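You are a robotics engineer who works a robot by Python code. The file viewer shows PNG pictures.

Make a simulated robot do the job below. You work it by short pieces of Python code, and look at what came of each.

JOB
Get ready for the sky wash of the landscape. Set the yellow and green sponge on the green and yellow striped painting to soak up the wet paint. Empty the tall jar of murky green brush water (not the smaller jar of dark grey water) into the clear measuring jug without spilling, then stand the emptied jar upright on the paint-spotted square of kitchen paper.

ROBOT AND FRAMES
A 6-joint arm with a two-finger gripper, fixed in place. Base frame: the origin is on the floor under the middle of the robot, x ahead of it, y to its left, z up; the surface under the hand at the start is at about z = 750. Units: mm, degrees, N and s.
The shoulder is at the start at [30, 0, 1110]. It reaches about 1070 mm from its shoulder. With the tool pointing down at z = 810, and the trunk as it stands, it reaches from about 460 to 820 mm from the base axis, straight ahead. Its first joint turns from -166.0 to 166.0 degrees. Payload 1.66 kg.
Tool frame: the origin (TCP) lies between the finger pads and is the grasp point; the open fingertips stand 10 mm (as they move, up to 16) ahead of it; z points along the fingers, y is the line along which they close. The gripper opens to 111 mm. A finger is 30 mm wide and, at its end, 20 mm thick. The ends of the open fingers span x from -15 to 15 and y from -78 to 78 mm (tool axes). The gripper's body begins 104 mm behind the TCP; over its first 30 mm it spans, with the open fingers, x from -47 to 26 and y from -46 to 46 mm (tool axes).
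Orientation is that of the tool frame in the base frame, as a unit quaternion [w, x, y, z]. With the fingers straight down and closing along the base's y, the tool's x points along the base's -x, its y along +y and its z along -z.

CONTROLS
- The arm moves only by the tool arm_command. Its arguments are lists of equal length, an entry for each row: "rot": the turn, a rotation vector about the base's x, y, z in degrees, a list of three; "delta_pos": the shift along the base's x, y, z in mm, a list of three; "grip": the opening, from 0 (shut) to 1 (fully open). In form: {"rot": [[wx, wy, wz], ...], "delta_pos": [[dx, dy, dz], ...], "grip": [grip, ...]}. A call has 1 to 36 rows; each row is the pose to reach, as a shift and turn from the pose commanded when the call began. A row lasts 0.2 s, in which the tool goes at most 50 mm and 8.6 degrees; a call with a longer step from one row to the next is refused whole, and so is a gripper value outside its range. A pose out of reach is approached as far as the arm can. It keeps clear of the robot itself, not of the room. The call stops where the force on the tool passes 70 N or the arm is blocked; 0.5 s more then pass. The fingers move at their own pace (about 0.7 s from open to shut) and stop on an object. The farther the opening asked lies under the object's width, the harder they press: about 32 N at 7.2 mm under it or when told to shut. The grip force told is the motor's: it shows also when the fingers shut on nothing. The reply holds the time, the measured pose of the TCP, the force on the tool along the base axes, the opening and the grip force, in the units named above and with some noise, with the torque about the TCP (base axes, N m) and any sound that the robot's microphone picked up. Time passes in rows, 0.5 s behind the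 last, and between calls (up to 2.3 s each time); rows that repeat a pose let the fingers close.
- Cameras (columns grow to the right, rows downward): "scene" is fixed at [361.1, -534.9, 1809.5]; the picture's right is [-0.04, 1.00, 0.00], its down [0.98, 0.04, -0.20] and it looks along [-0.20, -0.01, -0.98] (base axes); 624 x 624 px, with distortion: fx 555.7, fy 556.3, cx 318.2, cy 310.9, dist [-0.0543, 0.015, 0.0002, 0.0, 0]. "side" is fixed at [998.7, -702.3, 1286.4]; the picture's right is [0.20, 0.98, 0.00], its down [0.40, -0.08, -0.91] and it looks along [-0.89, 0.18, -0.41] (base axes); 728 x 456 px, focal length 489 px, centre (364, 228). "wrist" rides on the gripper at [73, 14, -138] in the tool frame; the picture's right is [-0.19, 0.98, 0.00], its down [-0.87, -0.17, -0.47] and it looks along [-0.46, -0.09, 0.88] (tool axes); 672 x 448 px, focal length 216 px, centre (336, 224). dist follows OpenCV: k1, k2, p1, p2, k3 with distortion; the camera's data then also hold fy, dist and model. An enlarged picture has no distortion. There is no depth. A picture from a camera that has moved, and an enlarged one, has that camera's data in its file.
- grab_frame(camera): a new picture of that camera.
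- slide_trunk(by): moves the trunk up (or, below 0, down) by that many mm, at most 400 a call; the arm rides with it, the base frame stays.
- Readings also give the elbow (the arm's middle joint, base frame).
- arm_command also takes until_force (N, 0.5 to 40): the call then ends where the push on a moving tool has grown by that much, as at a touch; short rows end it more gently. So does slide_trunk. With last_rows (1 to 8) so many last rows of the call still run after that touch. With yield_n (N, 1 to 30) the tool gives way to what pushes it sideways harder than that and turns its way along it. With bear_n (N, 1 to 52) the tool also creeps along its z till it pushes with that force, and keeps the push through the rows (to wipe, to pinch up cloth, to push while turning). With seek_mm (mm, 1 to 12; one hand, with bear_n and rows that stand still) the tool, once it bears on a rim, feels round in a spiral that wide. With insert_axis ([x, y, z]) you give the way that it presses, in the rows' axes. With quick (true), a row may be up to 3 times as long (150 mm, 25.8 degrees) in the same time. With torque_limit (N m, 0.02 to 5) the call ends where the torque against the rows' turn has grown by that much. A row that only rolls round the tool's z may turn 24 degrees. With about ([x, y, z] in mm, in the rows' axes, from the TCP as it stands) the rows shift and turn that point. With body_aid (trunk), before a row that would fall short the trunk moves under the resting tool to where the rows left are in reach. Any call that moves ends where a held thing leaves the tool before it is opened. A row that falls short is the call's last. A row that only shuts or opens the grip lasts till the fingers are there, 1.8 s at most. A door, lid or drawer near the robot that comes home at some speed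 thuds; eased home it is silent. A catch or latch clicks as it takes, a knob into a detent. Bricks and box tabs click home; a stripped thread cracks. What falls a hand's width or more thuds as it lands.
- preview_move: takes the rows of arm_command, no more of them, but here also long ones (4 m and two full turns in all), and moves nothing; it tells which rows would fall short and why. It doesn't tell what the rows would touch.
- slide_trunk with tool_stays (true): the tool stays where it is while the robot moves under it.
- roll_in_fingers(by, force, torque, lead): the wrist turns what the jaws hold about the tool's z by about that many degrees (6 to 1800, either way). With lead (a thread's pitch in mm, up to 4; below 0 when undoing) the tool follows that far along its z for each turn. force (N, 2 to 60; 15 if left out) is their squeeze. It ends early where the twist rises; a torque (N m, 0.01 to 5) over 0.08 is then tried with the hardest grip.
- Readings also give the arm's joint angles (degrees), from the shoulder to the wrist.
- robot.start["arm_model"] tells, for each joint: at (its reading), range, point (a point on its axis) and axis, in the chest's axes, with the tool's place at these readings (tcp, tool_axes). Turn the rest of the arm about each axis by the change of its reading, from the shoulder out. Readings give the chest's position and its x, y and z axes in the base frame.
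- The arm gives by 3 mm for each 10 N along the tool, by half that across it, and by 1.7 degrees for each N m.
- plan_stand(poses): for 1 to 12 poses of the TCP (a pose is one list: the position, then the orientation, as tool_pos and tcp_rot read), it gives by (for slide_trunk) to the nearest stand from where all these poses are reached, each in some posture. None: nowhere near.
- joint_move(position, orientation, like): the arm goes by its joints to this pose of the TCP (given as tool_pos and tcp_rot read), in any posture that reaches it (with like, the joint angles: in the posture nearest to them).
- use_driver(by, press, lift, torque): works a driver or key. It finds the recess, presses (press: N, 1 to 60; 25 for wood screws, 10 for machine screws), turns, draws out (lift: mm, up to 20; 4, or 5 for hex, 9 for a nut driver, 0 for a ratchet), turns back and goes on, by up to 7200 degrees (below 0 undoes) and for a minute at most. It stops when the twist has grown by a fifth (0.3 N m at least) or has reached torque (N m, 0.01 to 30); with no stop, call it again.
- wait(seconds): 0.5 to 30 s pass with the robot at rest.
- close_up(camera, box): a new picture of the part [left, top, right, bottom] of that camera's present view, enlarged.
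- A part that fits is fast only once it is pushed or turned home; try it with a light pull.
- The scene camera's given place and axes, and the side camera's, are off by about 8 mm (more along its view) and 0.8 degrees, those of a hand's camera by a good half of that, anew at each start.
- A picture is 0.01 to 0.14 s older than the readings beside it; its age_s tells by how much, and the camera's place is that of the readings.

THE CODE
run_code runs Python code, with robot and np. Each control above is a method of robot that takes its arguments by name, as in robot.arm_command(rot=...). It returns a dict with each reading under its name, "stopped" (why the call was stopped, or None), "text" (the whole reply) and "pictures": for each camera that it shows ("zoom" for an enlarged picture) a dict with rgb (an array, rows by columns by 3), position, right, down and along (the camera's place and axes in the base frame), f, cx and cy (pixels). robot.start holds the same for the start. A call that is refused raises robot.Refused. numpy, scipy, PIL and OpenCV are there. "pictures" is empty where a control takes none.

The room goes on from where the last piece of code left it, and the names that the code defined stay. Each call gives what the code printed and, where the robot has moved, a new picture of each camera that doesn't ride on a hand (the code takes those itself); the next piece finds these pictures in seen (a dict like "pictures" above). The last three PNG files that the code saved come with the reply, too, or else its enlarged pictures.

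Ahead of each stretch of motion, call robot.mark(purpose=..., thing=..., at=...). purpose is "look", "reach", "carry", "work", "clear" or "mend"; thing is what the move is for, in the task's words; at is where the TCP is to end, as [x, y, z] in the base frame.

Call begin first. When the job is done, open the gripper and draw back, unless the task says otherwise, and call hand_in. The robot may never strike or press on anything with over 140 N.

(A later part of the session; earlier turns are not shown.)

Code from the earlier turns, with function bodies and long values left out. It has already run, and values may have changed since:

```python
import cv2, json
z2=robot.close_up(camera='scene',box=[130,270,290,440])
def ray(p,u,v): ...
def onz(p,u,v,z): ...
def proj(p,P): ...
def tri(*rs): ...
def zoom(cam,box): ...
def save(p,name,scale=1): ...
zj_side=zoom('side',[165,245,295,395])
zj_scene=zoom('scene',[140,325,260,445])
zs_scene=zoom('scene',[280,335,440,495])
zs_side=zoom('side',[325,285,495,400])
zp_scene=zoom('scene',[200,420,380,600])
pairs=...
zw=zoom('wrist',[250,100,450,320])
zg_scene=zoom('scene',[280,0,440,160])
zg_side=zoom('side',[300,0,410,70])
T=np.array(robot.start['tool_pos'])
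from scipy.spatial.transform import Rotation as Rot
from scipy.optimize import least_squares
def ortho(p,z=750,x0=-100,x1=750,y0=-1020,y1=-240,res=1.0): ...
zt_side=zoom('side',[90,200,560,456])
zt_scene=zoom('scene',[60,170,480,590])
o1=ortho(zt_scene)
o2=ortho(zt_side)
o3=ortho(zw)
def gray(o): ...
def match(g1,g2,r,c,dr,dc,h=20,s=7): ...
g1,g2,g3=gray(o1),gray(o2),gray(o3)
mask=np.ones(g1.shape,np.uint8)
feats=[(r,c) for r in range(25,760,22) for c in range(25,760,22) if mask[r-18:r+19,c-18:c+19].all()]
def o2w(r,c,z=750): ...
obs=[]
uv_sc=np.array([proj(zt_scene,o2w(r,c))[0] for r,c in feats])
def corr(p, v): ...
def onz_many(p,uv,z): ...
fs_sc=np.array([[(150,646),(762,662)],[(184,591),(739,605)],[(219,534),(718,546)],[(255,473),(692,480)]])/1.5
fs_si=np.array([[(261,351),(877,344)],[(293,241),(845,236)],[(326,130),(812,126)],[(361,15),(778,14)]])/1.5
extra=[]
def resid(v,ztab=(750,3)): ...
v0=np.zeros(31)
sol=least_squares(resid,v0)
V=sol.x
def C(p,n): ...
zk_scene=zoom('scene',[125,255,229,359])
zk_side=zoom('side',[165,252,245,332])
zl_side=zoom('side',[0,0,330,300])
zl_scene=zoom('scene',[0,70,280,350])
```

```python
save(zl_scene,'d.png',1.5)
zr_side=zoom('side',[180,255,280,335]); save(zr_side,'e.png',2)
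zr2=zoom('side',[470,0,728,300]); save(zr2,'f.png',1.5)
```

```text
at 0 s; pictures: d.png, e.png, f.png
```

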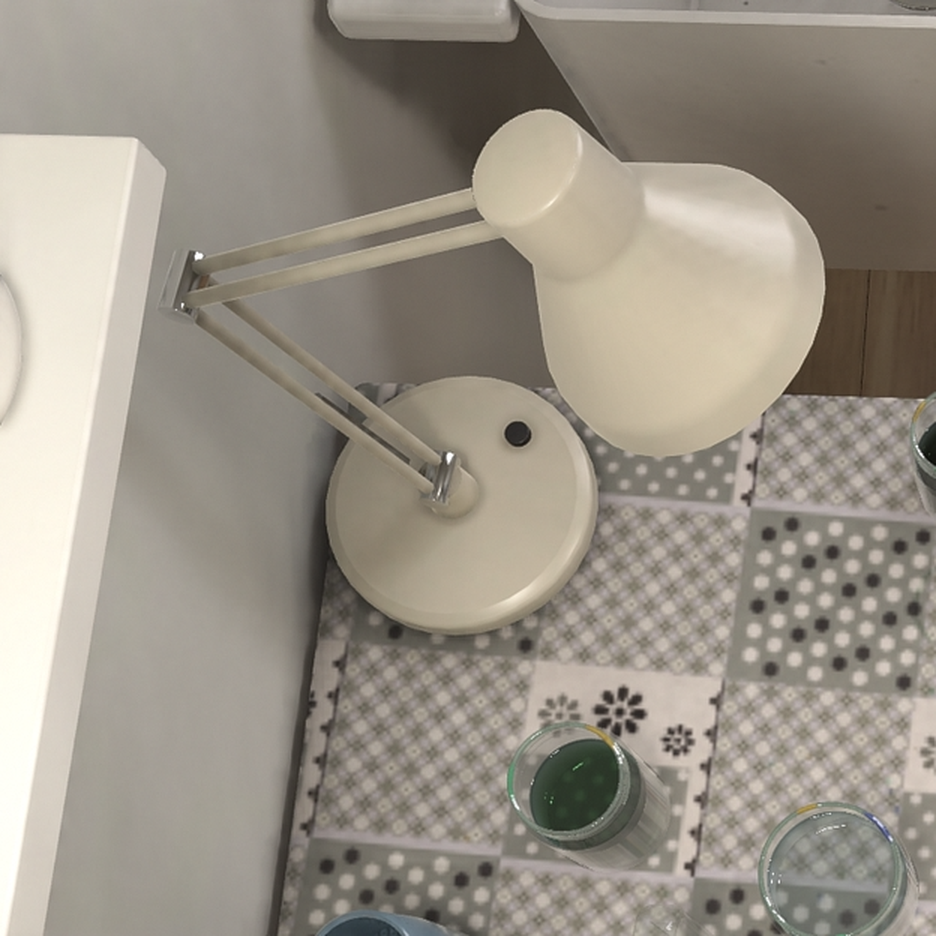

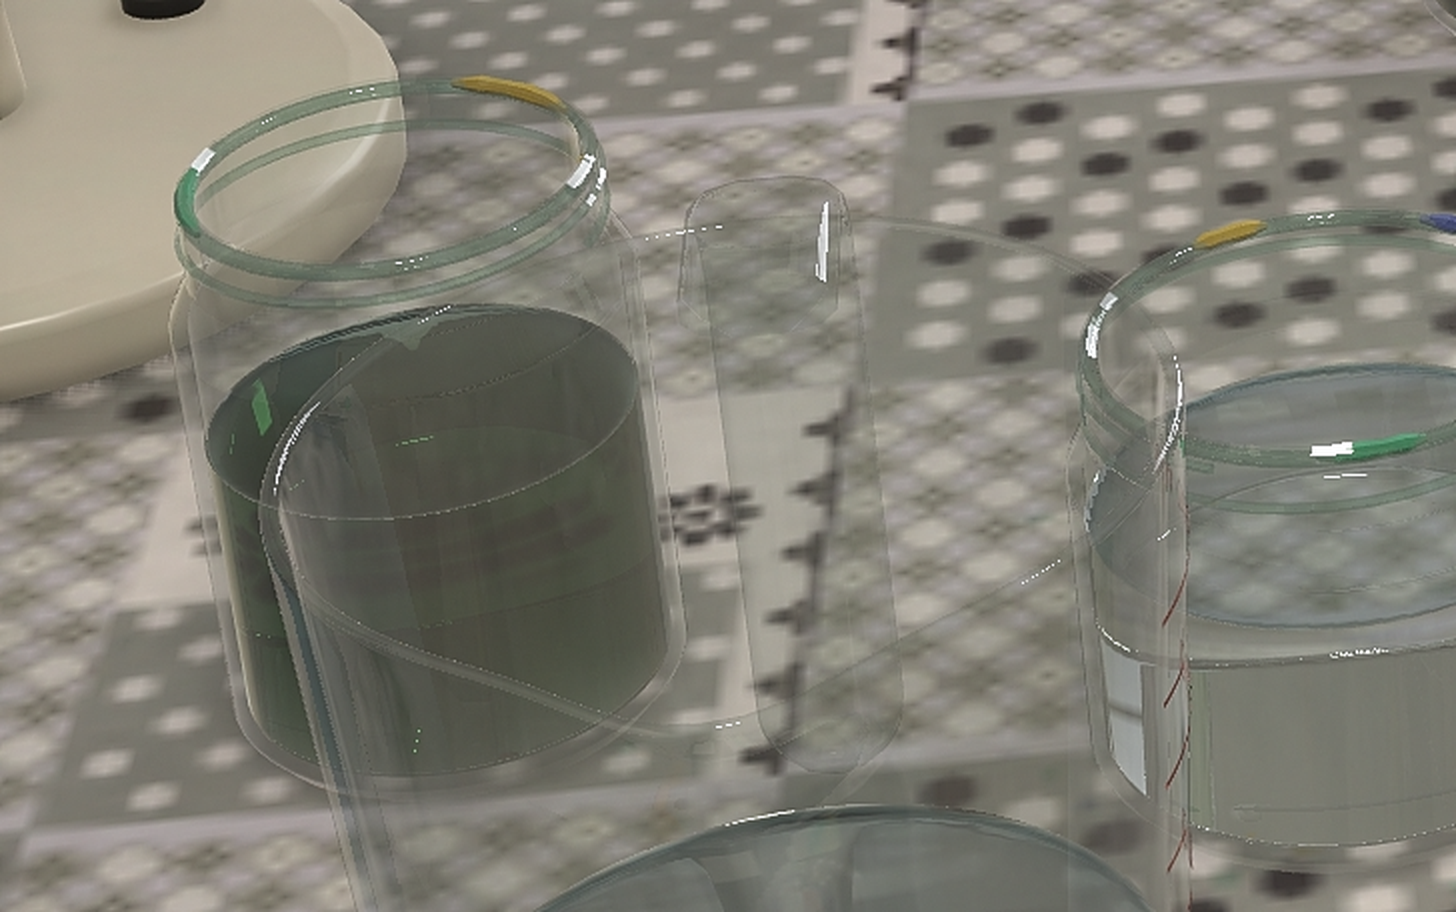

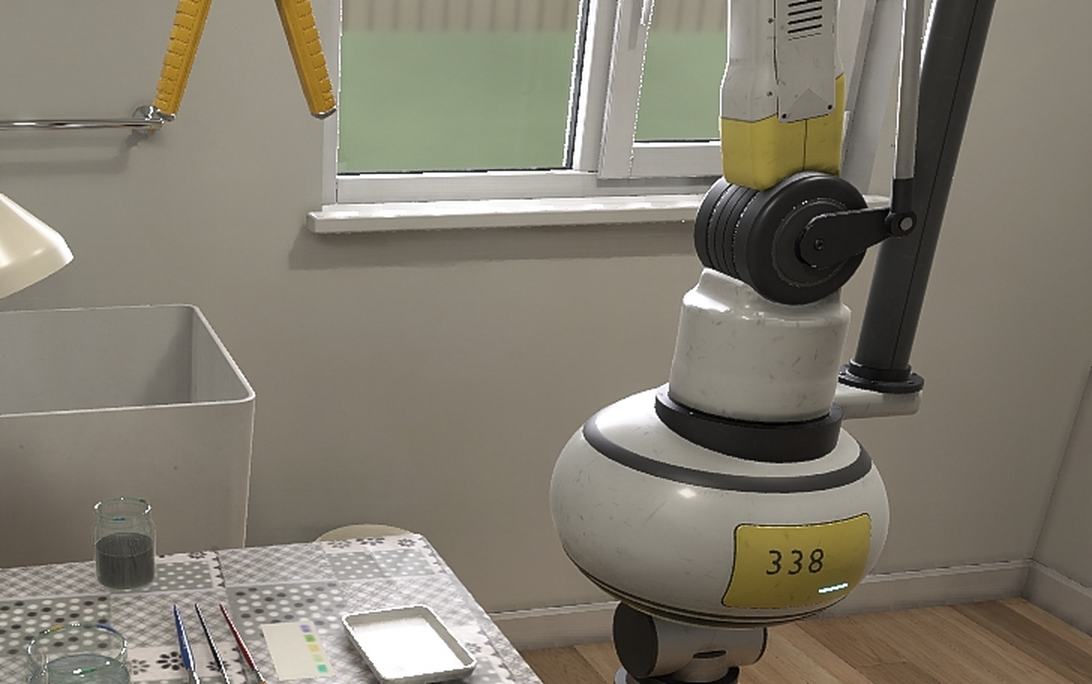

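```python
def fitcirc(views,x0,fix=None):
    def f(v):
        out=[]
        for p,uv in views:
            P=onz_many(p,np.array(uv,float),v[2]); out+=list(np.hypot(P[:,0]-v[0],P[:,1]-v[1])-v[3])
        if fix is not None: out.append((v[2]-fix)*10)
        return out
    s=least_squares(f,x0); return s.x.round(1),np.round(np.abs(s.fun).max(),1)
A=np.array
def measure():
    M={}
    ks,kd=C(zk_scene,'scene'),C(zk_side,'side')
    M['jar_rim']=fitcirc([(ks,A([(380,283),(224,435),(532,430),(375,582),(470,305),(270,330),(262,540),(490,535)])/1.5),(kd,A([(470,235),(650,127),(790,122),(875,185),(695,297),(550,157),(800,268),(560,300)])/2)],[130,-820,850,30])
    M['jar_water']=fitcirc([(ks,A([(278,485),(440,322),(355,352),(582,470),(420,627),(300,560)])/1.5),(kd,A([(491,480),(740,339),(922,410),(650,553),(800,520),(600,372)])/2)],[130,-820,810,30])
    M['jar_base']=fitcirc([(ks,A([(662,520),(630,615),(500,688),(570,665),(650,455)])/1.5),(kd,A([(525,765),(590,817),(970,680),(920,755),(700,828)])/2)],[130,-820,753,35],fix=754)
    js,jd,rd=C(zj_scene,'scene'),C(zj_side,'side'),C(zr_side,'side')
    M['jug_rim']=fitcirc([(js,A([(103,580),(130,470),(210,365),(400,297),(560,358),(648,560),(630,660),(580,750),(135,715)])/1.5),(rd,A([(260,510),(305,405),(680,228),(880,218),(1050,255),(1183,390),(1040,580),(300,605)])/2)],[320,-760,890,55])
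    M['jug_water']=fitcirc([(js,A([(265,600),(480,381),(345,430),(470,812),(310,740),(580,405)])/1.5),(jd,A([(426,480),(590,369),(724,435),(540,546),(660,518),(500,390)])/1.5)],[320,-760,790,50])
    M['clear_rim']=fitcirc([(C(z2['pictures']['zoom'],'scene'),A([(374,228),(455,151),(532,225),(452,302),(505,172)])),(jd,A([(690,185),(790,132),(884,172),(790,226),(745,140),(850,211)])/1.5)],[190,-680,820,40])
    M['vase_rim']=fitcirc([(jd,A([(0,240),(120,183),(192,218),(80,275),(40,198),(150,257)])/1.5),(C(zl_scene,'scene'),A([(370,911),(317,935),(422,935)])/1.5)],[260,-920,880,30])
    for k,v in M.items(): print(k,v)
    return {k:v[0] for k,v in M.items()}
M=measure()
ls,ld=C(zl_scene,'scene'),C(zl_side,'side')
def T2(p1,a,p2,b,s1=1.5,s2=1.5):
    P,e=tri(ray(p1,a[0]/s1,a[1]/s1),ray(p2,b[0]/s2,b[1]/s2)); return P.round(1),round(e[0],1)
print('lamp top',T2(ls,(527,170),ld,(507,151)));print('lamp mouth',T2(ls,(687,315),ld,(569,288)));print('lamp elbow',T2(ls,(185,285),ld,(268,352)))
print('shelf corner',T2(ls,(137,138),ld,(345,53)))
print('handle top',T2(C(zj_scene,'scene'),(440,135),C(zr_side,'side'),(770,180),1.5,2),'spout',T2(C(zj_scene,'scene'),(345,910),C(zr_side,'side'),(720,735),1.5,2))
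ss,sd=C(zs_scene,'scene'),C(zs_side,'side')
for a,b in(((195,308),(243,257)),((110,392),(168,320)),((319,433),(409,316)),((233,519),(332,394))): print('sponge',T2(ss,a,sd,b))
pp=C(zp_scene,'scene'); print(onz_many(pp,A([(591,193),(853,211),(832,637),(564,617),(665,430),(842,430)])/1.5,753).round(1))
```

```text
jar_rim (array([ 146.6, -837.6,  849.2,   31.7]), np.float64(0.7))
jar_water (array([ 145.9, -838.8,  805.1,   33.5]), np.float64(1.9))
jar_base (array([ 146.2, -838.3,  754. ,   36.5]), np.float64(0.5))
jug_rim (array([ 319.4, -772. ,  894.8,   59.6]), np.float64(0.8))
jug_water (array([ 319.5, -771.9,  800.5,   50.8]), np.float64(0.8))
clear_rim (array([ 191.1, -689.4,  828.3,   38.6]), np.float64(1.9))
vase_rim (array([ 259.9, -928. ,  875.8,   32.2]), np.float64(2.7))
lamp top (array([ -21.1, -768.8, 1192.9]), np.float64(0.2))
lamp mouth (array([ -19.8, -730.2, 1077.5]), np.float64(1.3))
lamp elbow (array([ -56.6, -995.3, 1024. ]), np.float64(0.2))
shelf corner (array([  16.3, -877.6, 1269.4]), np.float64(0.2))
handle top (array([ 221.5, -770.7,  880.8]), np.float64(0.9)) spout (array([ 390.9, -771.1,  895. ]), np.float64(1.0))
sponge (array([ 285. , -566. ,  777.8]), np.float64(0.5))
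sponge (array([ 312.8, -592.8,  779.2]), np.float64(0.1))
sponge (array([ 323.3, -524.9,  778.1]), np.float64(0.3))
sponge (array([ 351. , -552.5,  776. ]), np.float64(0.9))
[[ 413.1 -561.4  753. ]
 [ 415.6 -465.1  753. ]
 [ 562.4 -469.4  753. ]
 [ 559.9 -565.   753. ]
 [ 494.9 -531.2  753. ]
 [ 492.2 -467.4  753. ]]
at 0 s; pictures: none, as the robot has not moved
```

```python
def Rq(q): return Rot.from_quat([q[1],q[2],q[3],q[0]])
def qR(R): q=R.as_quat(); return [float(q[3]),float(q[0]),float(q[1]),float(q[2])]
def Rz(a): return Rot.from_euler('z',a,degrees=True)
R0=Rq([0,0,1,0])
def side_R(az,th):
    a,t=np.radians([az,th]); z=A([np.cos(a)*np.cos(t),np.sin(a)*np.cos(t),-np.sin(t)]); x=A([np.cos(a)*np.sin(t),np.sin(a)*np.sin(t),np.cos(t)])
    return Rot.from_matrix(np.stack([x,np.cross(z,x),z],1))
def ik(P,R,sh=1110):
    m=R.as_matrix(); W=A(P)-249.8*m[:,2]; d=W-A([30,0,sh]); az=np.arctan2(d[1],d[0]); r=np.hypot(d[0],d[1])-100; z=d[2]
    L1,L2=374.4,345.6; D=np.hypot(r,z); q2=np.arctan2(r,z)-np.arccos(np.clip((L1**2+D*D-L2**2)/(2*L1*D),-1,1))
    er,ez=L1*np.sin(q2),L1*np.cos(q2); q4=np.arctan2(r-er,z-ez)%(2*np.pi)
    Rl=Rot.from_euler('z',-az)*R*(Rot.from_euler('y',-90,degrees=True)*R0).inv()
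    e=Rl.as_euler('XYX',degrees=True)
    u=A([np.cos(az),np.sin(az),0])
    return A([-np.degrees(az),np.degrees(q2),np.degrees(q4),*e]),W,W-100*u,A([30,0,sh+ez])+er*u
print(ik(T,R0)[0].round(1))
JAR=A([146.4,-838,800.]); JUG=A([319.4,-772,895.]); KP=A([260.8,-431,801.5])
def tiltR(pa,phi): a=np.radians(pa); return Rot.from_rotvec(np.radians(phi)*A([-np.sin(a),np.cos(a),0]))
for sh in(1110,1010):
  print('shoulder',sh)
  print(' sponge',ik([318,-559,770],Rz(46)*R0,sh)[0].round(),ik([488,-505,772],R0,sh)[0].round())
  for th in(30,35,40):
    print(' th',th,'grasp',ik(JAR,side_R(-68,th),sh)[0].round(),'pour',[ik(JUG+[-45,-18,75],tiltR(22,ph)*side_R(-62,th),sh)[0].round() for ph in(50,130)])
    for az in(-20,-10,0,10,20,30): print('   place',az,ik(KP,side_R(az,th),sh)[0].round())
for az in(-10,0,10,20,30):
    print(az,robot.plan_stand(poses=[list(JAR)+qR(side_R(-68,32)),list(KP)+qR(side_R(az,32)),[488,-505,772]+qR(R0)])['text'])
```

```text
[ 94.9  10.2  90.4   0.   90.  -94.9]
shoulder 1110
 sponge [  63.   60.  144.    0.   90. -109.] [ 48.  65. 135.   0.  90. -48.]
 th 30 grasp [ 87.  73. 149.  29.  35. 146.] pour [array([ 67.,  52., 142., -41.,  31., 170.]), array([  64.,   73.,  154., -117.,   34.,  165.])]
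   place -20 [ 86.  66. 194.  58.  69. 103.]
   place -10 [ 87.  65. 187.  59.  79.  96.]
   place 0 [ 88.  64. 181.  60.  88.  91.]
   place 10 [ 88.  65. 175.  60.  97.  86.]
   place 20 [ 87.  65. 169.  59. 105.  81.]
   place 30 [ 85.  67. 164.  57. 112.  77.]
 th 35 grasp [ 86.  71. 146.  24.  39. 150.] pour [array([ 66.,  52., 139., -44.,  37., 173.]), array([  63.,   76.,  152., -118.,   40.,  166.])]
   place -20 [ 84.  62. 191.  52.  69. 106.]
   place -10 [ 86.  61. 185.  54.  78.  98.]
   place 0 [ 87.  61. 179.  55.  87.  92.]
   place 10 [ 86.  62. 174.  55.  95.  86.]
   place 20 [ 86.  62. 168.  54. 103.  81.]
   place 30 [ 84.  64. 163.  52. 110.  76.]
 th 40 grasp [ 86.  70. 143.  20.  43. 153.] pour [array([ 64.,  52., 136., -46.,  43., 175.]), array([  62.,   79.,  151., -120.,   46.,  166.])]
   place -20 [ 82.  59. 189.  46.  69. 109.]
   place -10 [ 84.  58. 183.  49.  78. 100.]
   place 0 [ 85.  58. 178.  50.  86.  93.]
   place 10 [ 85.  59. 172.  50.  94.  87.]
   place 20 [ 84.  60. 167.  49. 101.  81.]
   place 30 [ 83.  61. 163.  48. 107.  75.]
shoulder 1010
 sponge [  63.   48.  134.    0.   90. -109.] [ 48.  54. 127.   0.  90. -48.]
 th 30 grasp [ 87.  60. 142.  29.  35. 146.] pour [array([ 67.,  41., 131., -41.,  31., 170.]), array([  64.,   60.,  147., -117.,   34.,  165.])]
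   place -20 [ 86.  46. 182.  58.  69. 103.]
   place -10 [ 87.  46. 176.  59.  79.  96.]
   place 0 [ 88.  47. 170.  60.  88.  91.]
   place 10 [ 88.  48. 165.  60.  97.  86.]
   place 20 [ 87.  50. 160.  59. 105.  81.]
   place 30 [ 85.  52. 155.  57. 112.  77.]
 th 35 grasp [ 86.  59. 139.  24.  39. 150.] pour [array([ 66.,  42., 128., -44.,  37., 173.]), array([  63.,   63.,  147., -118.,   40.,  166.])]
   place -20 [ 84.  42. 178.  52.  69. 106.]
   place -10 [ 86.  42. 172.  54.  78.  98.]
   place 0 [ 87.  43. 168.  55.  87.  92.]
   place 10 [ 86.  45. 163.  55.  95.  86.]
   place 20 [ 86.  47. 158.  54. 103.  81.]
   place 30 [ 84.  49. 154.  52. 110.  76.]
 th 40 grasp [ 86.  58. 135.  20.  43. 153.] pour [array([ 64.,  42., 125., -46.,  43., 175.]), array([  62.,   65.,  145., -120.,   46.,  166.])]
   place -20 [ 82.  38. 174.  46.  69. 109.]
   place -10 [ 84.  39. 169.  49.  78. 100.]
   place 0 [ 85.  40. 165.  50.  86.  93.]
   place 10 [ 85.  42. 161.  50.  94.  87.]
   place 20 [ 84.  44. 156.  49. 101.  81.]
   place 30 [ 83.  46. 152.  48. 107.  75.]
-10 by: None
0 by: None
10 by: -100.0
20 by: -100.0
30 by: -100.0
at 0 s; pictures: scene, side
```

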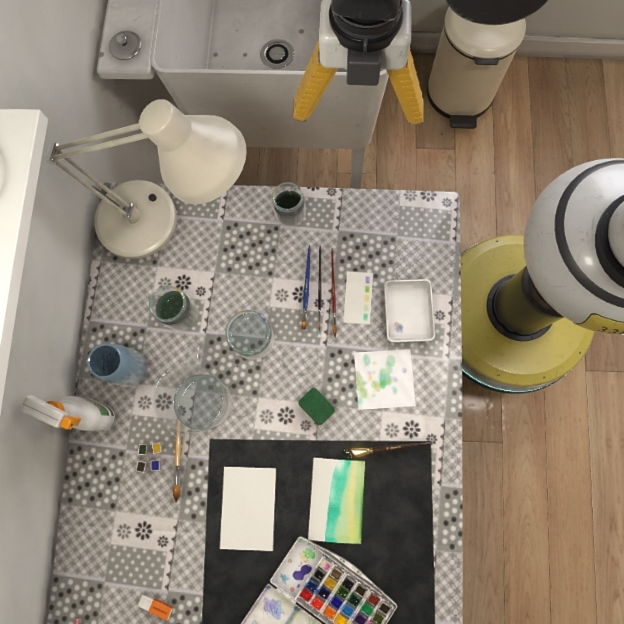

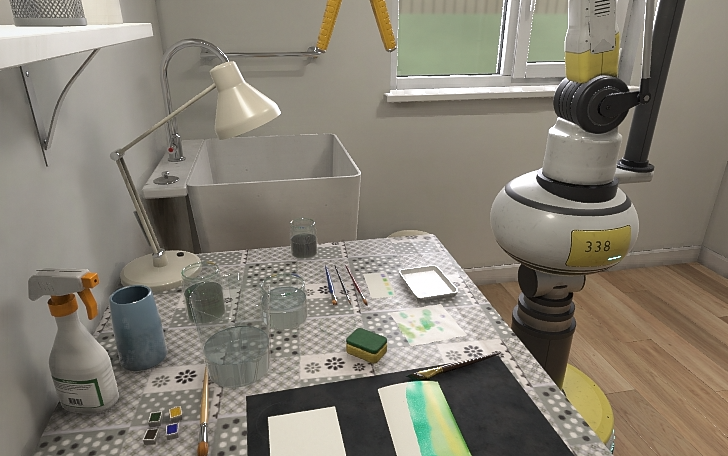

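```python
from scipy.spatial.transform import Slerp
from scipy.interpolate import CubicSpline, PchipInterpolator
cmd={'P':T.copy(),'R':R0,'g':1.0}
def rows(poses):
    return dict(rot=[np.degrees((R*cmd['R'].inv()).as_rotvec()).round(3).tolist() for P,R,g in poses],
                delta_pos=[(A(P)-cmd['P']).round(2).tolist() for P,R,g in poses],grip=[float(np.clip(g,0,1)) for P,R,g in poses])
def steps(poses):
    pr=[(cmd['P'],cmd['R'],0)]+list(poses)
    return max(np.linalg.norm(A(b[0])-a[0]) for a,b in zip(pr,pr[1:])),max(np.degrees((b[1]*a[1].inv()).magnitude()) for a,b in zip(pr,pr[1:]))
def go(poses,**kw):
    r=robot.arm_command(**rows(poses),**kw)
    if r['stopped']: cmd.update(P=A(r['tool_pos'],float),R=Rq(r['tcp_rot']))
    else: cmd.update(P=A(poses[-1][0],float),R=poses[-1][1])
    cmd['g']=poses[-1][2]
    print(r['text']); print('stopped',r['stopped'],'| aim',np.round(poses[-1][0],1),'rot err',np.degrees((Rq(r['tcp_rot'])*poses[-1][1].inv()).as_rotvec()).round(2))
    return r
def ease(n,a=0.25):
    t=np.arange(1,n+1)/n; v=1/(1-a)
    return np.where(t<a,v*t*t/(2*a),np.where(t>1-a,1-v*(1-t)**2/(2*a),v*(t-a/2)))
def bez(pts,s):
    pts=[A(p,float) for p in pts]
    while len(pts)>1: pts=[(1-s)*a+s*b for a,b in zip(pts,pts[1:])]
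    return pts[0]
def path(ctrl,R,g,n,r0=0,r1=1):
    sl=Slerp([0,1],Rot.concatenate([cmd['R'],R]))
    return [(bez([cmd['P']]+ctrl,s),sl(np.clip((s-r0)/(r1-r0),0,1)),cmd['g']+(g-cmd['g'])*s) for s in ease(n)]
robot.mark(purpose='reach',thing='yellow and green sponge',at=[318,-559,771])
r=robot.slide_trunk(by=-100); print(r['text'])
cmd['P']=T+[0,0,-100]
ps=path([[200,-530,1060],[318,-559,960],[318,-559,835]],Rz(46.3)*R0,0.70,16)
print(steps(ps)); print(robot.preview_move(**rows(ps))['text'])
r=go(ps)
print(r['pictures'].keys())
w1=robot.grab_frame(camera='wrist')['pictures']['wrist']; save(w1,'a.png',1.5)
```

```text
clock: 1.8
tool_pos: [-14.1, -509.9, 1126.1]
tcp_rot: [0.0, 0.0, 1.0, 0.0]
wrist_force: [-0.3, 0.3, -0.4]
ft_torque: [0.01, -0.01, -0.02]
opening: 110.6
grip_force: 0.0
joint angles: [94.9, 10.2, 0.0, 90.4, 0.0, 90.0, -94.9]
elbow: [26.4, -64.4, 1380.0]
trunk travel left (down, up): [-7.0, 583.0]
chest position: [-0.1, -0.3, 1009.2]
chest axes: [[1.0, 0.0, 0.0], [0.0, 1.0, 0.0], [0.0, 0.0, 1.0]]
(np.float64(47.96304419594787), np.float64(3.858333333333338))
every row is in reach
clock: 5.4
tool_pos: [318.6, -558.5, 835.0]
tcp_rot: [-0.001, -0.393, 0.92, 0.0]
wrist_force: [-0.3, -0.5, 0.6]
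ft_torque: [0.0, 0.02, -0.01]
opening: 78.5
grip_force: 1.4
joint angles: [62.6, 41.9, 0.0, 126.1, -0.1, 90.0, -108.9]
elbow: [145.6, -224.9, 1291.7]
joints allow a turn about the tool's z of: [280.0, -60.0]
trunk travel left (down, up): [-7.0, 583.0]
chest position: [-0.1, -0.3, 1009.2]
chest axes: [[1.0, 0.0, 0.0], [0.0, 1.0, 0.0], [0.0, 0.0, 1.0]]
stopped None | aim [ 318. -559.  835.] rot err [-0.05  0.11 -0.04]
dict_keys([])
at 5 s; pictures: scene, side, a.png
```

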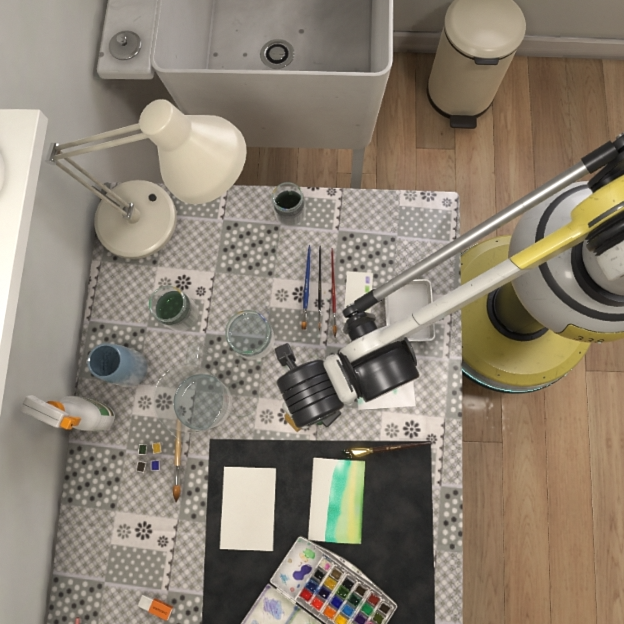

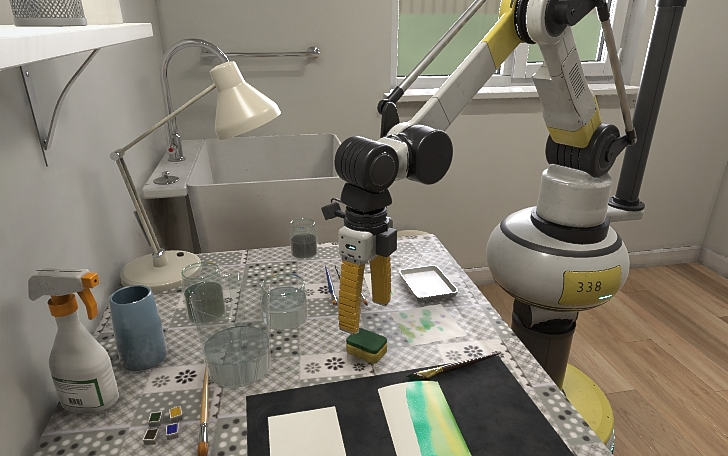

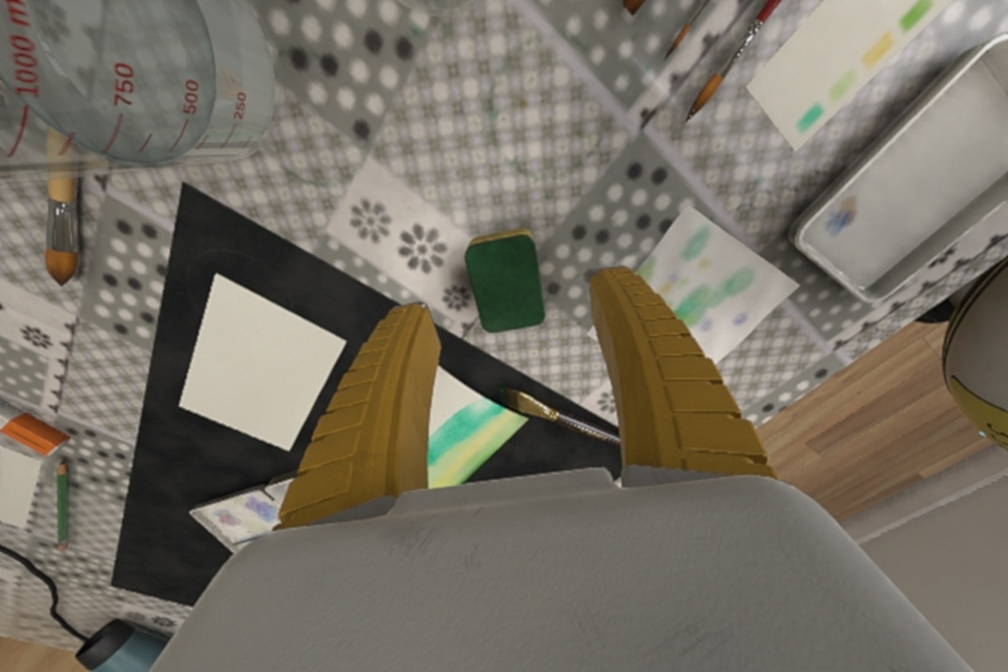

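```python
def add_wrist(p):
    z=V[18]
    oa=gray(ortho(C(zt_scene,'scene'),z)); ob=gray(ortho(C(p,'wrist'),z))
    P=onz_many(C(zt_scene,'scene'),uv_sc,z); d=[]
    for i,Q in enumerate(P):
        r_,c_=int(round(Q[0]+100)),int(round(Q[1]+1020))
        m=match(oa,ob,r_,c_,0,0,h=18,s=8)
        if m:
            dd=A([m[0]-r_,m[1]-c_,0]); d.append(dd); obs.append((i,'wrist',p,proj(C(p,'wrist'),Q+dd)[0]))
    print(len(d),np.median(d,0),np.std(d,0))
w1z=zoom('wrist',[150,0,550,266])
add_wrist(w1z)
sol=least_squares(resid,V); V=sol.x
print(V[:18].reshape(3,6).round(2),V[18],V[19:].reshape(4,3).round(1),sol.cost)
print(np.sqrt(np.diag(np.linalg.inv(sol.jac.T@sol.jac)))[:19].round(2))
M=measure()
ss,sd=C(zs_scene,'scene'),C(zs_side,'side')
sp=A([T2(ss,a,sd,b)[0] for a,b in(((195,308),(243,257)),((110,392),(168,320)),((319,433),(409,316)),((233,519),(332,394)))]);print(sp,sp.mean(0))
def overlay(p,pts,name,scale=1.5,col=(255,0,0)):
    im=cv2.resize(np.asarray(p['rgb']).astype(np.uint8),None,fx=scale,fy=scale,interpolation=cv2.INTER_CUBIC)
    for u,v in proj(p,pts)*scale:
        if abs(u)<1e4 and abs(v)<1e4: cv2.circle(im,(int(u),int(v)),2,col,-1)
    save(im,name)
zh=zoom('side',[300,180,430,370]); Pn=A(r['tool_pos']); Rn=Rq(r['tcp_rot'])
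overlay(C(zh,'side'),[Pn+Rn.apply([x,y,z]) for x in(-13,13) for y in(-39.2,39.2) for z in(0,13)]+[C(w1,'wrist')['position']],'a.png',2)
zh2=zoom('scene',[260,290,430,450]); save(zh2,'b.png',1.5)
```

```text
33 [ 2.37768123 -1.00101971  0.        ] [0.28804448 0.30200281 0.        ]
[[  6.39   0.38 -20.99   0.83  -1.41   0.06]
 [  0.05  -0.23   3.28   0.4   -0.03  -0.07]
 [ -2.63   5.54  -1.57  -0.12  -0.19  -0.29]] 748.6143510704178 [[13.8 62.3 20.7]
 [13.9 55.1 40.6]
 [14.3 48.1 60.4]
 [14.4 40.8 80.5]] 31.581291911615793
[0.89 1.59 1.39 0.07 0.05 0.1  1.95 1.23 0.95 0.02 0.1  0.04 0.49 1.04
 1.23 0.03 0.06 0.09 1.34]
jar_rim (array([ 149.9, -838.8,  847.8,   31.8]), np.float64(0.7))
jar_water (array([ 149.2, -839.9,  803.6,   33.6]), np.float64(1.9))
jar_base (array([ 150.5, -839.6,  754. ,   37.2]), np.float64(1.3))
jug_rim (array([ 323.3, -772.6,  893.7,   59.9]), np.float64(0.8))
jug_water (array([ 323.6, -772.5,  799. ,   51.1]), np.float64(0.8))
clear_rim (array([ 194.3, -689.8,  826.8,   38.8]), np.float64(1.9))
vase_rim (array([ 263.9, -929.4,  874.6,   32.3]), np.float64(2.7))
[[ 288.5 -565.7  776.2]
 [ 316.5 -592.5  777.6]
 [ 326.9 -524.3  776.5]
 [ 354.8 -552.   774.4]] [ 321.675 -558.625  776.175]
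at 5 s; pictures: a.png, b.png
```

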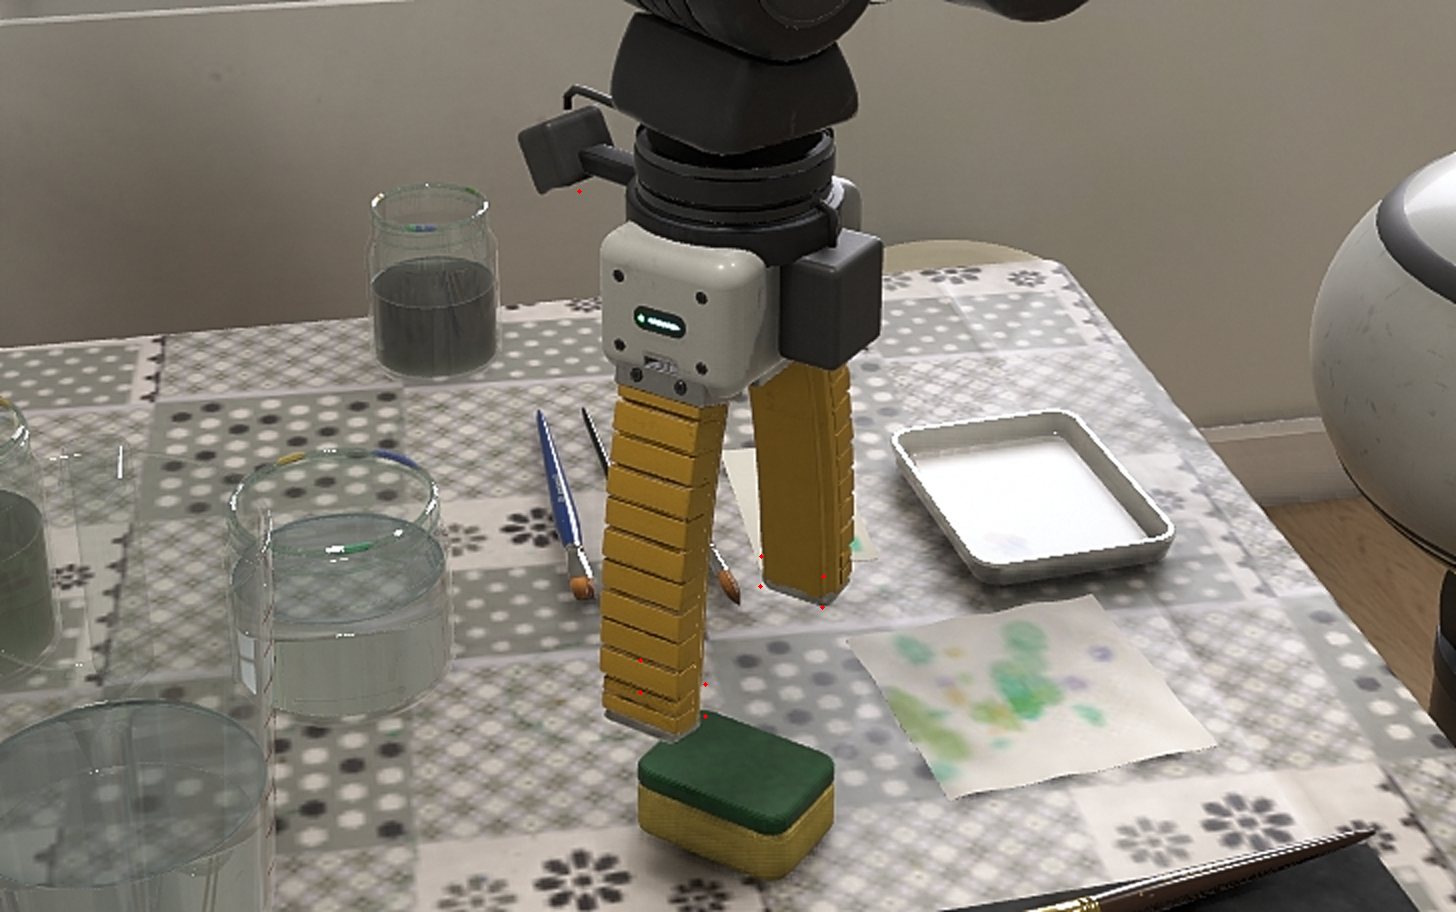

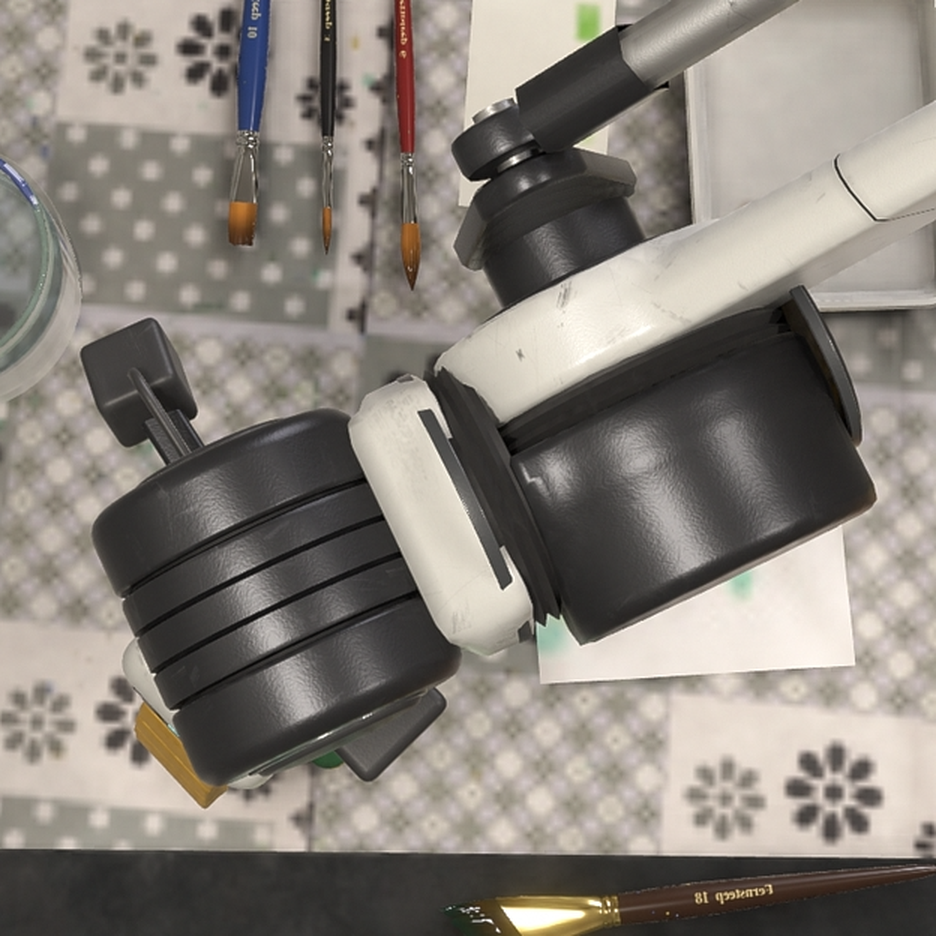

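```python
robot.mark(purpose='reach',thing='yellow and green sponge',at=[321,-559,770])
Rs=Rz(46.3)*R0
ps=path([[321,-559,810],[321,-559,770]],Rs,0.62,6)
ps+= [(ps[-1][0],Rs,0.36)]*2
r=go(ps)
w=robot.grab_frame(camera='wrist')['pictures']['wrist']; save(w,'a.png',1.5); save(zoom('side',[310,280,430,380]),'b.png')
```

```text
clock: 7.7
tool_pos: [321.3, -559.0, 769.9]
tcp_rot: [0.0, -0.393, 0.92, -0.001]
wrist_force: [-0.1, -0.5, -0.1]
mean force: [-0.1, 0.0, 0.5]
ft_torque: [0.02, 0.02, 0.0]
opening: 40.7
grip_force: 3.2
joint angles: [62.5, 48.5, 0.0, 133.8, -0.1, 90.0, -108.8]
elbow: [159.9, -248.3, 1257.0]
joints allow a turn about the tool's z of: [280.0, -60.0]
trunk travel left (down, up): [-7.0, 583.0]
chest position: [-0.1, -0.3, 1009.1]
chest axes: [[1.0, 0.0, 0.0], [0.0, 1.0, 0.0], [0.0, 0.0, 1.0]]
stopped None | aim [ 321. -559.  770.] rot err [-0.11 -0.05 -0.04]
at 8 s; pictures: scene, side, a.png, b.png
```

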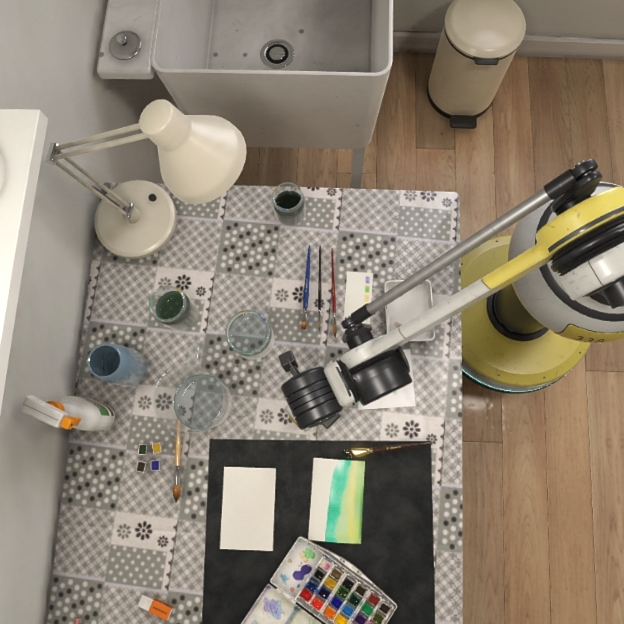

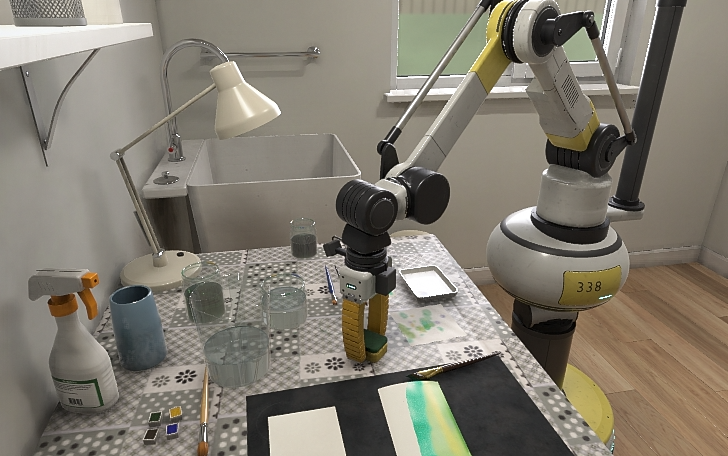

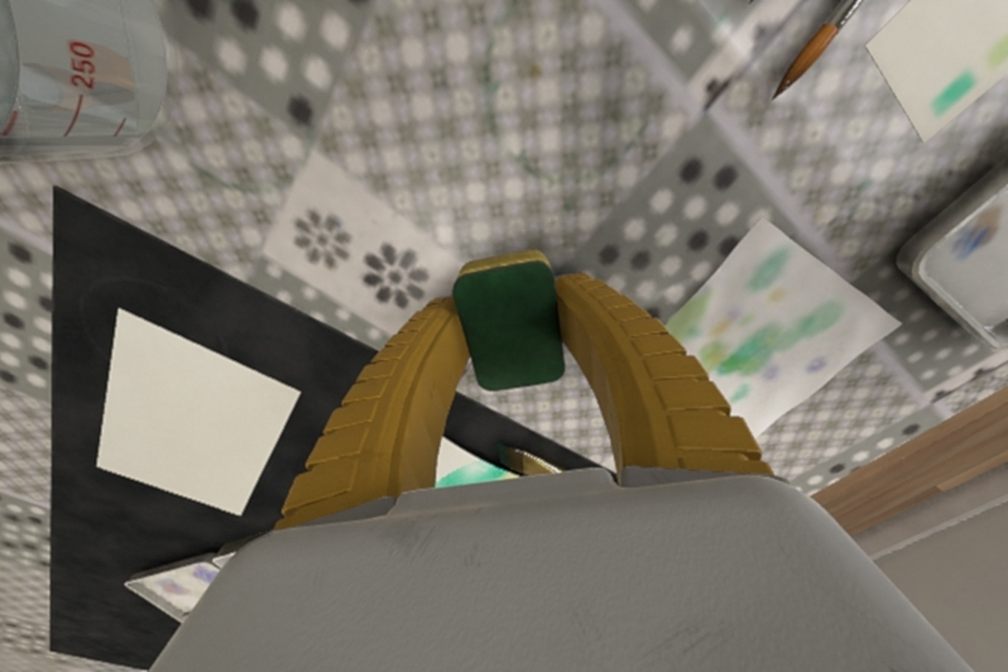

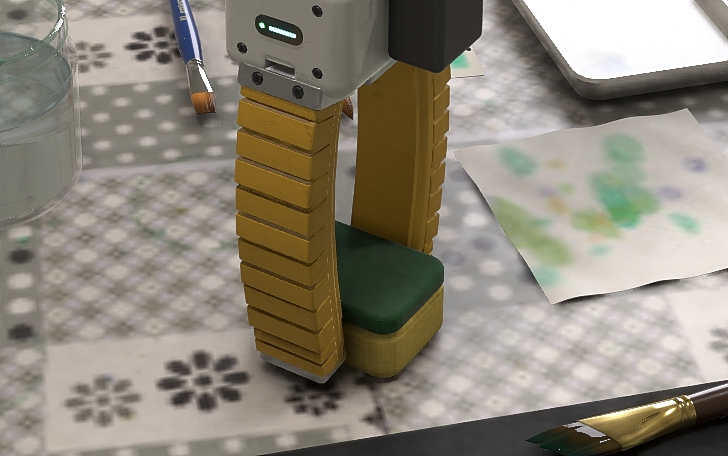

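```python
add_wrist(zoom('wrist',[110,0,590,320]))
sol=least_squares(resid,V); V=sol.x; print(V[:19].round(2))
ss,sd=C(zs_scene,'scene'),C(zs_side,'side')
for a,b in(((197,714),(354,620)),((342,725),(527,579)),((415,730),(617,571)),((496,735),(711,575))): print(T2(ss,a,sd,b))
PC=onz_many(C(zp_scene,'scene'),A([(591,193),(853,211),(832,637),(564,617)])/1.5,751); print(PC.round(1),PC.mean(0))
tx,ty=PC.mean(0)[:2]+[0,10]
robot.mark(purpose='carry',thing='yellow and green sponge',at=[float(tx),float(ty),774])
cmd['g']=0.325
Rp=Rz(-2)*R0
ps=path([[321,-559,860],[tx,ty,860],[tx,ty,786]],Rp,0.325,13,0.08,0.9)
print(steps(ps)); r=go(ps)
w=robot.grab_frame(camera='wrist')['pictures']['wrist']; save(w,'a.png',1.5); save(zoom('side',[350,350,490,456]),'b.png')
```

```text
21 [0.41195807 0.07146508 0.        ] [0.33129945 0.39924806 0.        ]
[ 6.8600e+00  3.7000e-01 -2.0480e+01  8.1000e-01 -1.4200e+00 -1.0000e-02
  1.3900e+00 -3.4000e-01  3.6400e+00  4.0000e-01 -9.0000e-02 -1.0000e-01
 -2.6000e+00  5.8000e+00 -1.0600e+00 -1.4000e-01 -1.5000e-01 -3.5000e-01
  7.4899e+02]
(array([ 417.4, -560.2,  751.1]), np.float64(0.0))
(array([ 418.4, -513.6,  757.4]), np.float64(0.3))
(array([ 419.1, -489.6,  756.5]), np.float64(0.2))
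(array([ 419.8, -463.3,  751.2]), np.float64(0.1))
[[ 417.6 -560.2  751. ]
 [ 419.8 -463.4  751. ]
 [ 567.3 -467.2  751. ]
 [ 565.1 -563.3  751. ]] [ 492.42740798 -513.5420902   751.        ]
(np.float64(27.649592877864198), np.float64(6.041275797373368))
clock: 9.1
tool_pos: [362.7, -545.7, 827.7]
tcp_rot: [-0.002, -0.275, 0.961, 0.0]
wrist_force: [-0.5, -0.3, 0.2]
ft_torque: [0.05, 0.0, -0.02]
opening: 36.2
grip_force: 1.9
joint angles: [58.5, 43.8, 0.0, 125.7, -0.2, 90.1, -90.4]
elbow: [163.4, -223.4, 1282.3]
joints allow a turn about the tool's z of: [260.0, -80.0]
trunk travel left (down, up): [-7.0, 583.0]
chest position: [-0.2, -0.4, 1009.1]
chest axes: [[1.0, 0.0, 0.0001], [0.0, 1.0, 0.0001], [-0.0001, -0.0001, 1.0]]
stopped in row 5: the held thing left the tool; the commanded pose is now the measured one
stopped stopped in row 5: the held thing left the tool; the commanded pose is now the measured one | aim [ 492.4 -503.5  786. ] rot err [ 0.    0.23 33.94]
at 9 s; pictures: scene, side, a.png, b.png
```

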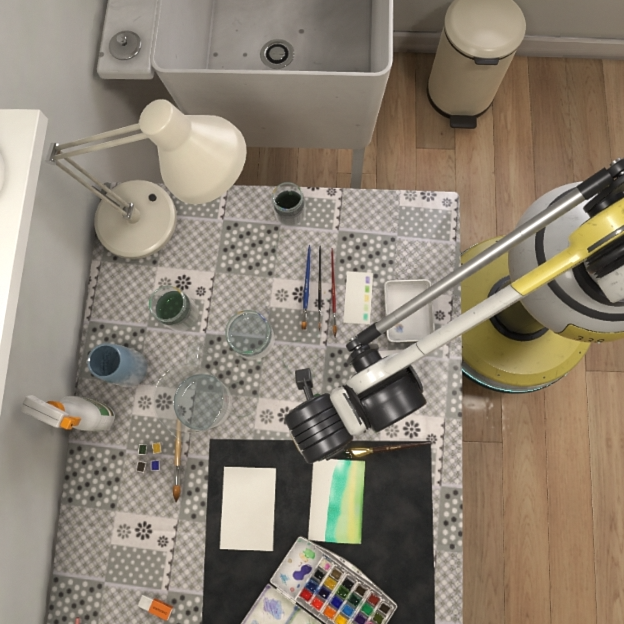

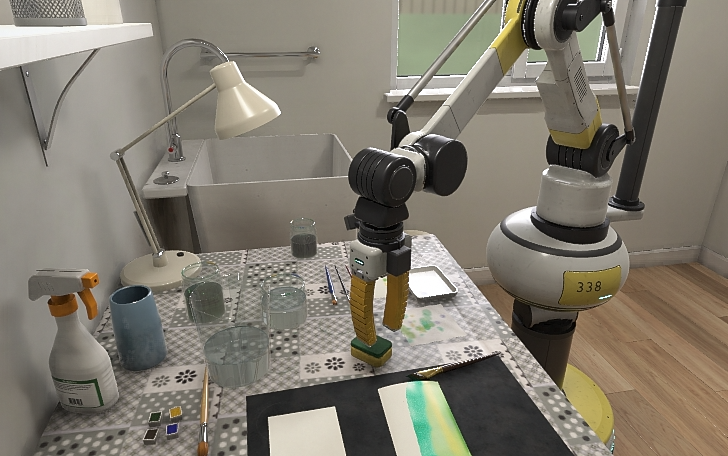

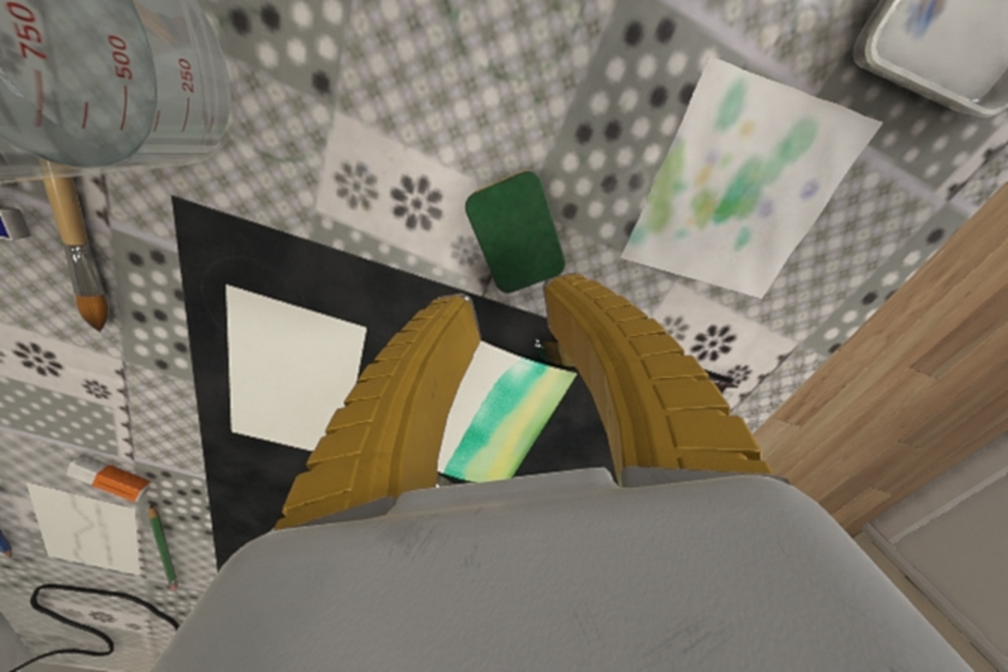

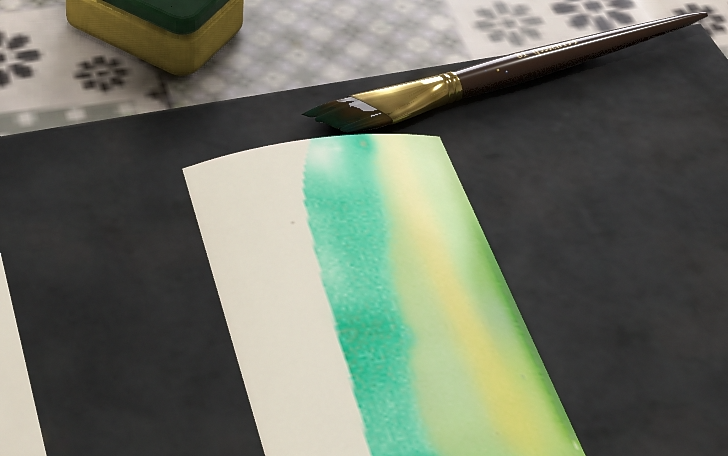

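```python
zs2=zoom('wrist',[280,100,410,210]); save(zs2,'a.png',2)
p=C(zs2,'wrist'); im=np.asarray(zs2['rgb']).astype(int)
m=((im[...,1]>im[...,0]+14)&(im[...,1]>im[...,2]+10)&(im[...,1]<110)).astype(np.uint8)
m=cv2.morphologyEx(m,cv2.MORPH_CLOSE,np.ones((5,5),np.uint8))
cn=max(cv2.findContours(m,cv2.RETR_EXTERNAL,cv2.CHAIN_APPROX_NONE)[0],key=len)[:,0]+0.5
print(cv2.minAreaRect(onz_many(p,cn,775)[:,:2].astype(np.float32)))
save(zoom('side',[320,290,430,380]),'b.png')
```

```text
((334.68853759765625, -551.52490234375), (61.87156295776367, 44.8165397644043), 42.46742630004883)
at 9 s; pictures: a.png, b.png
```

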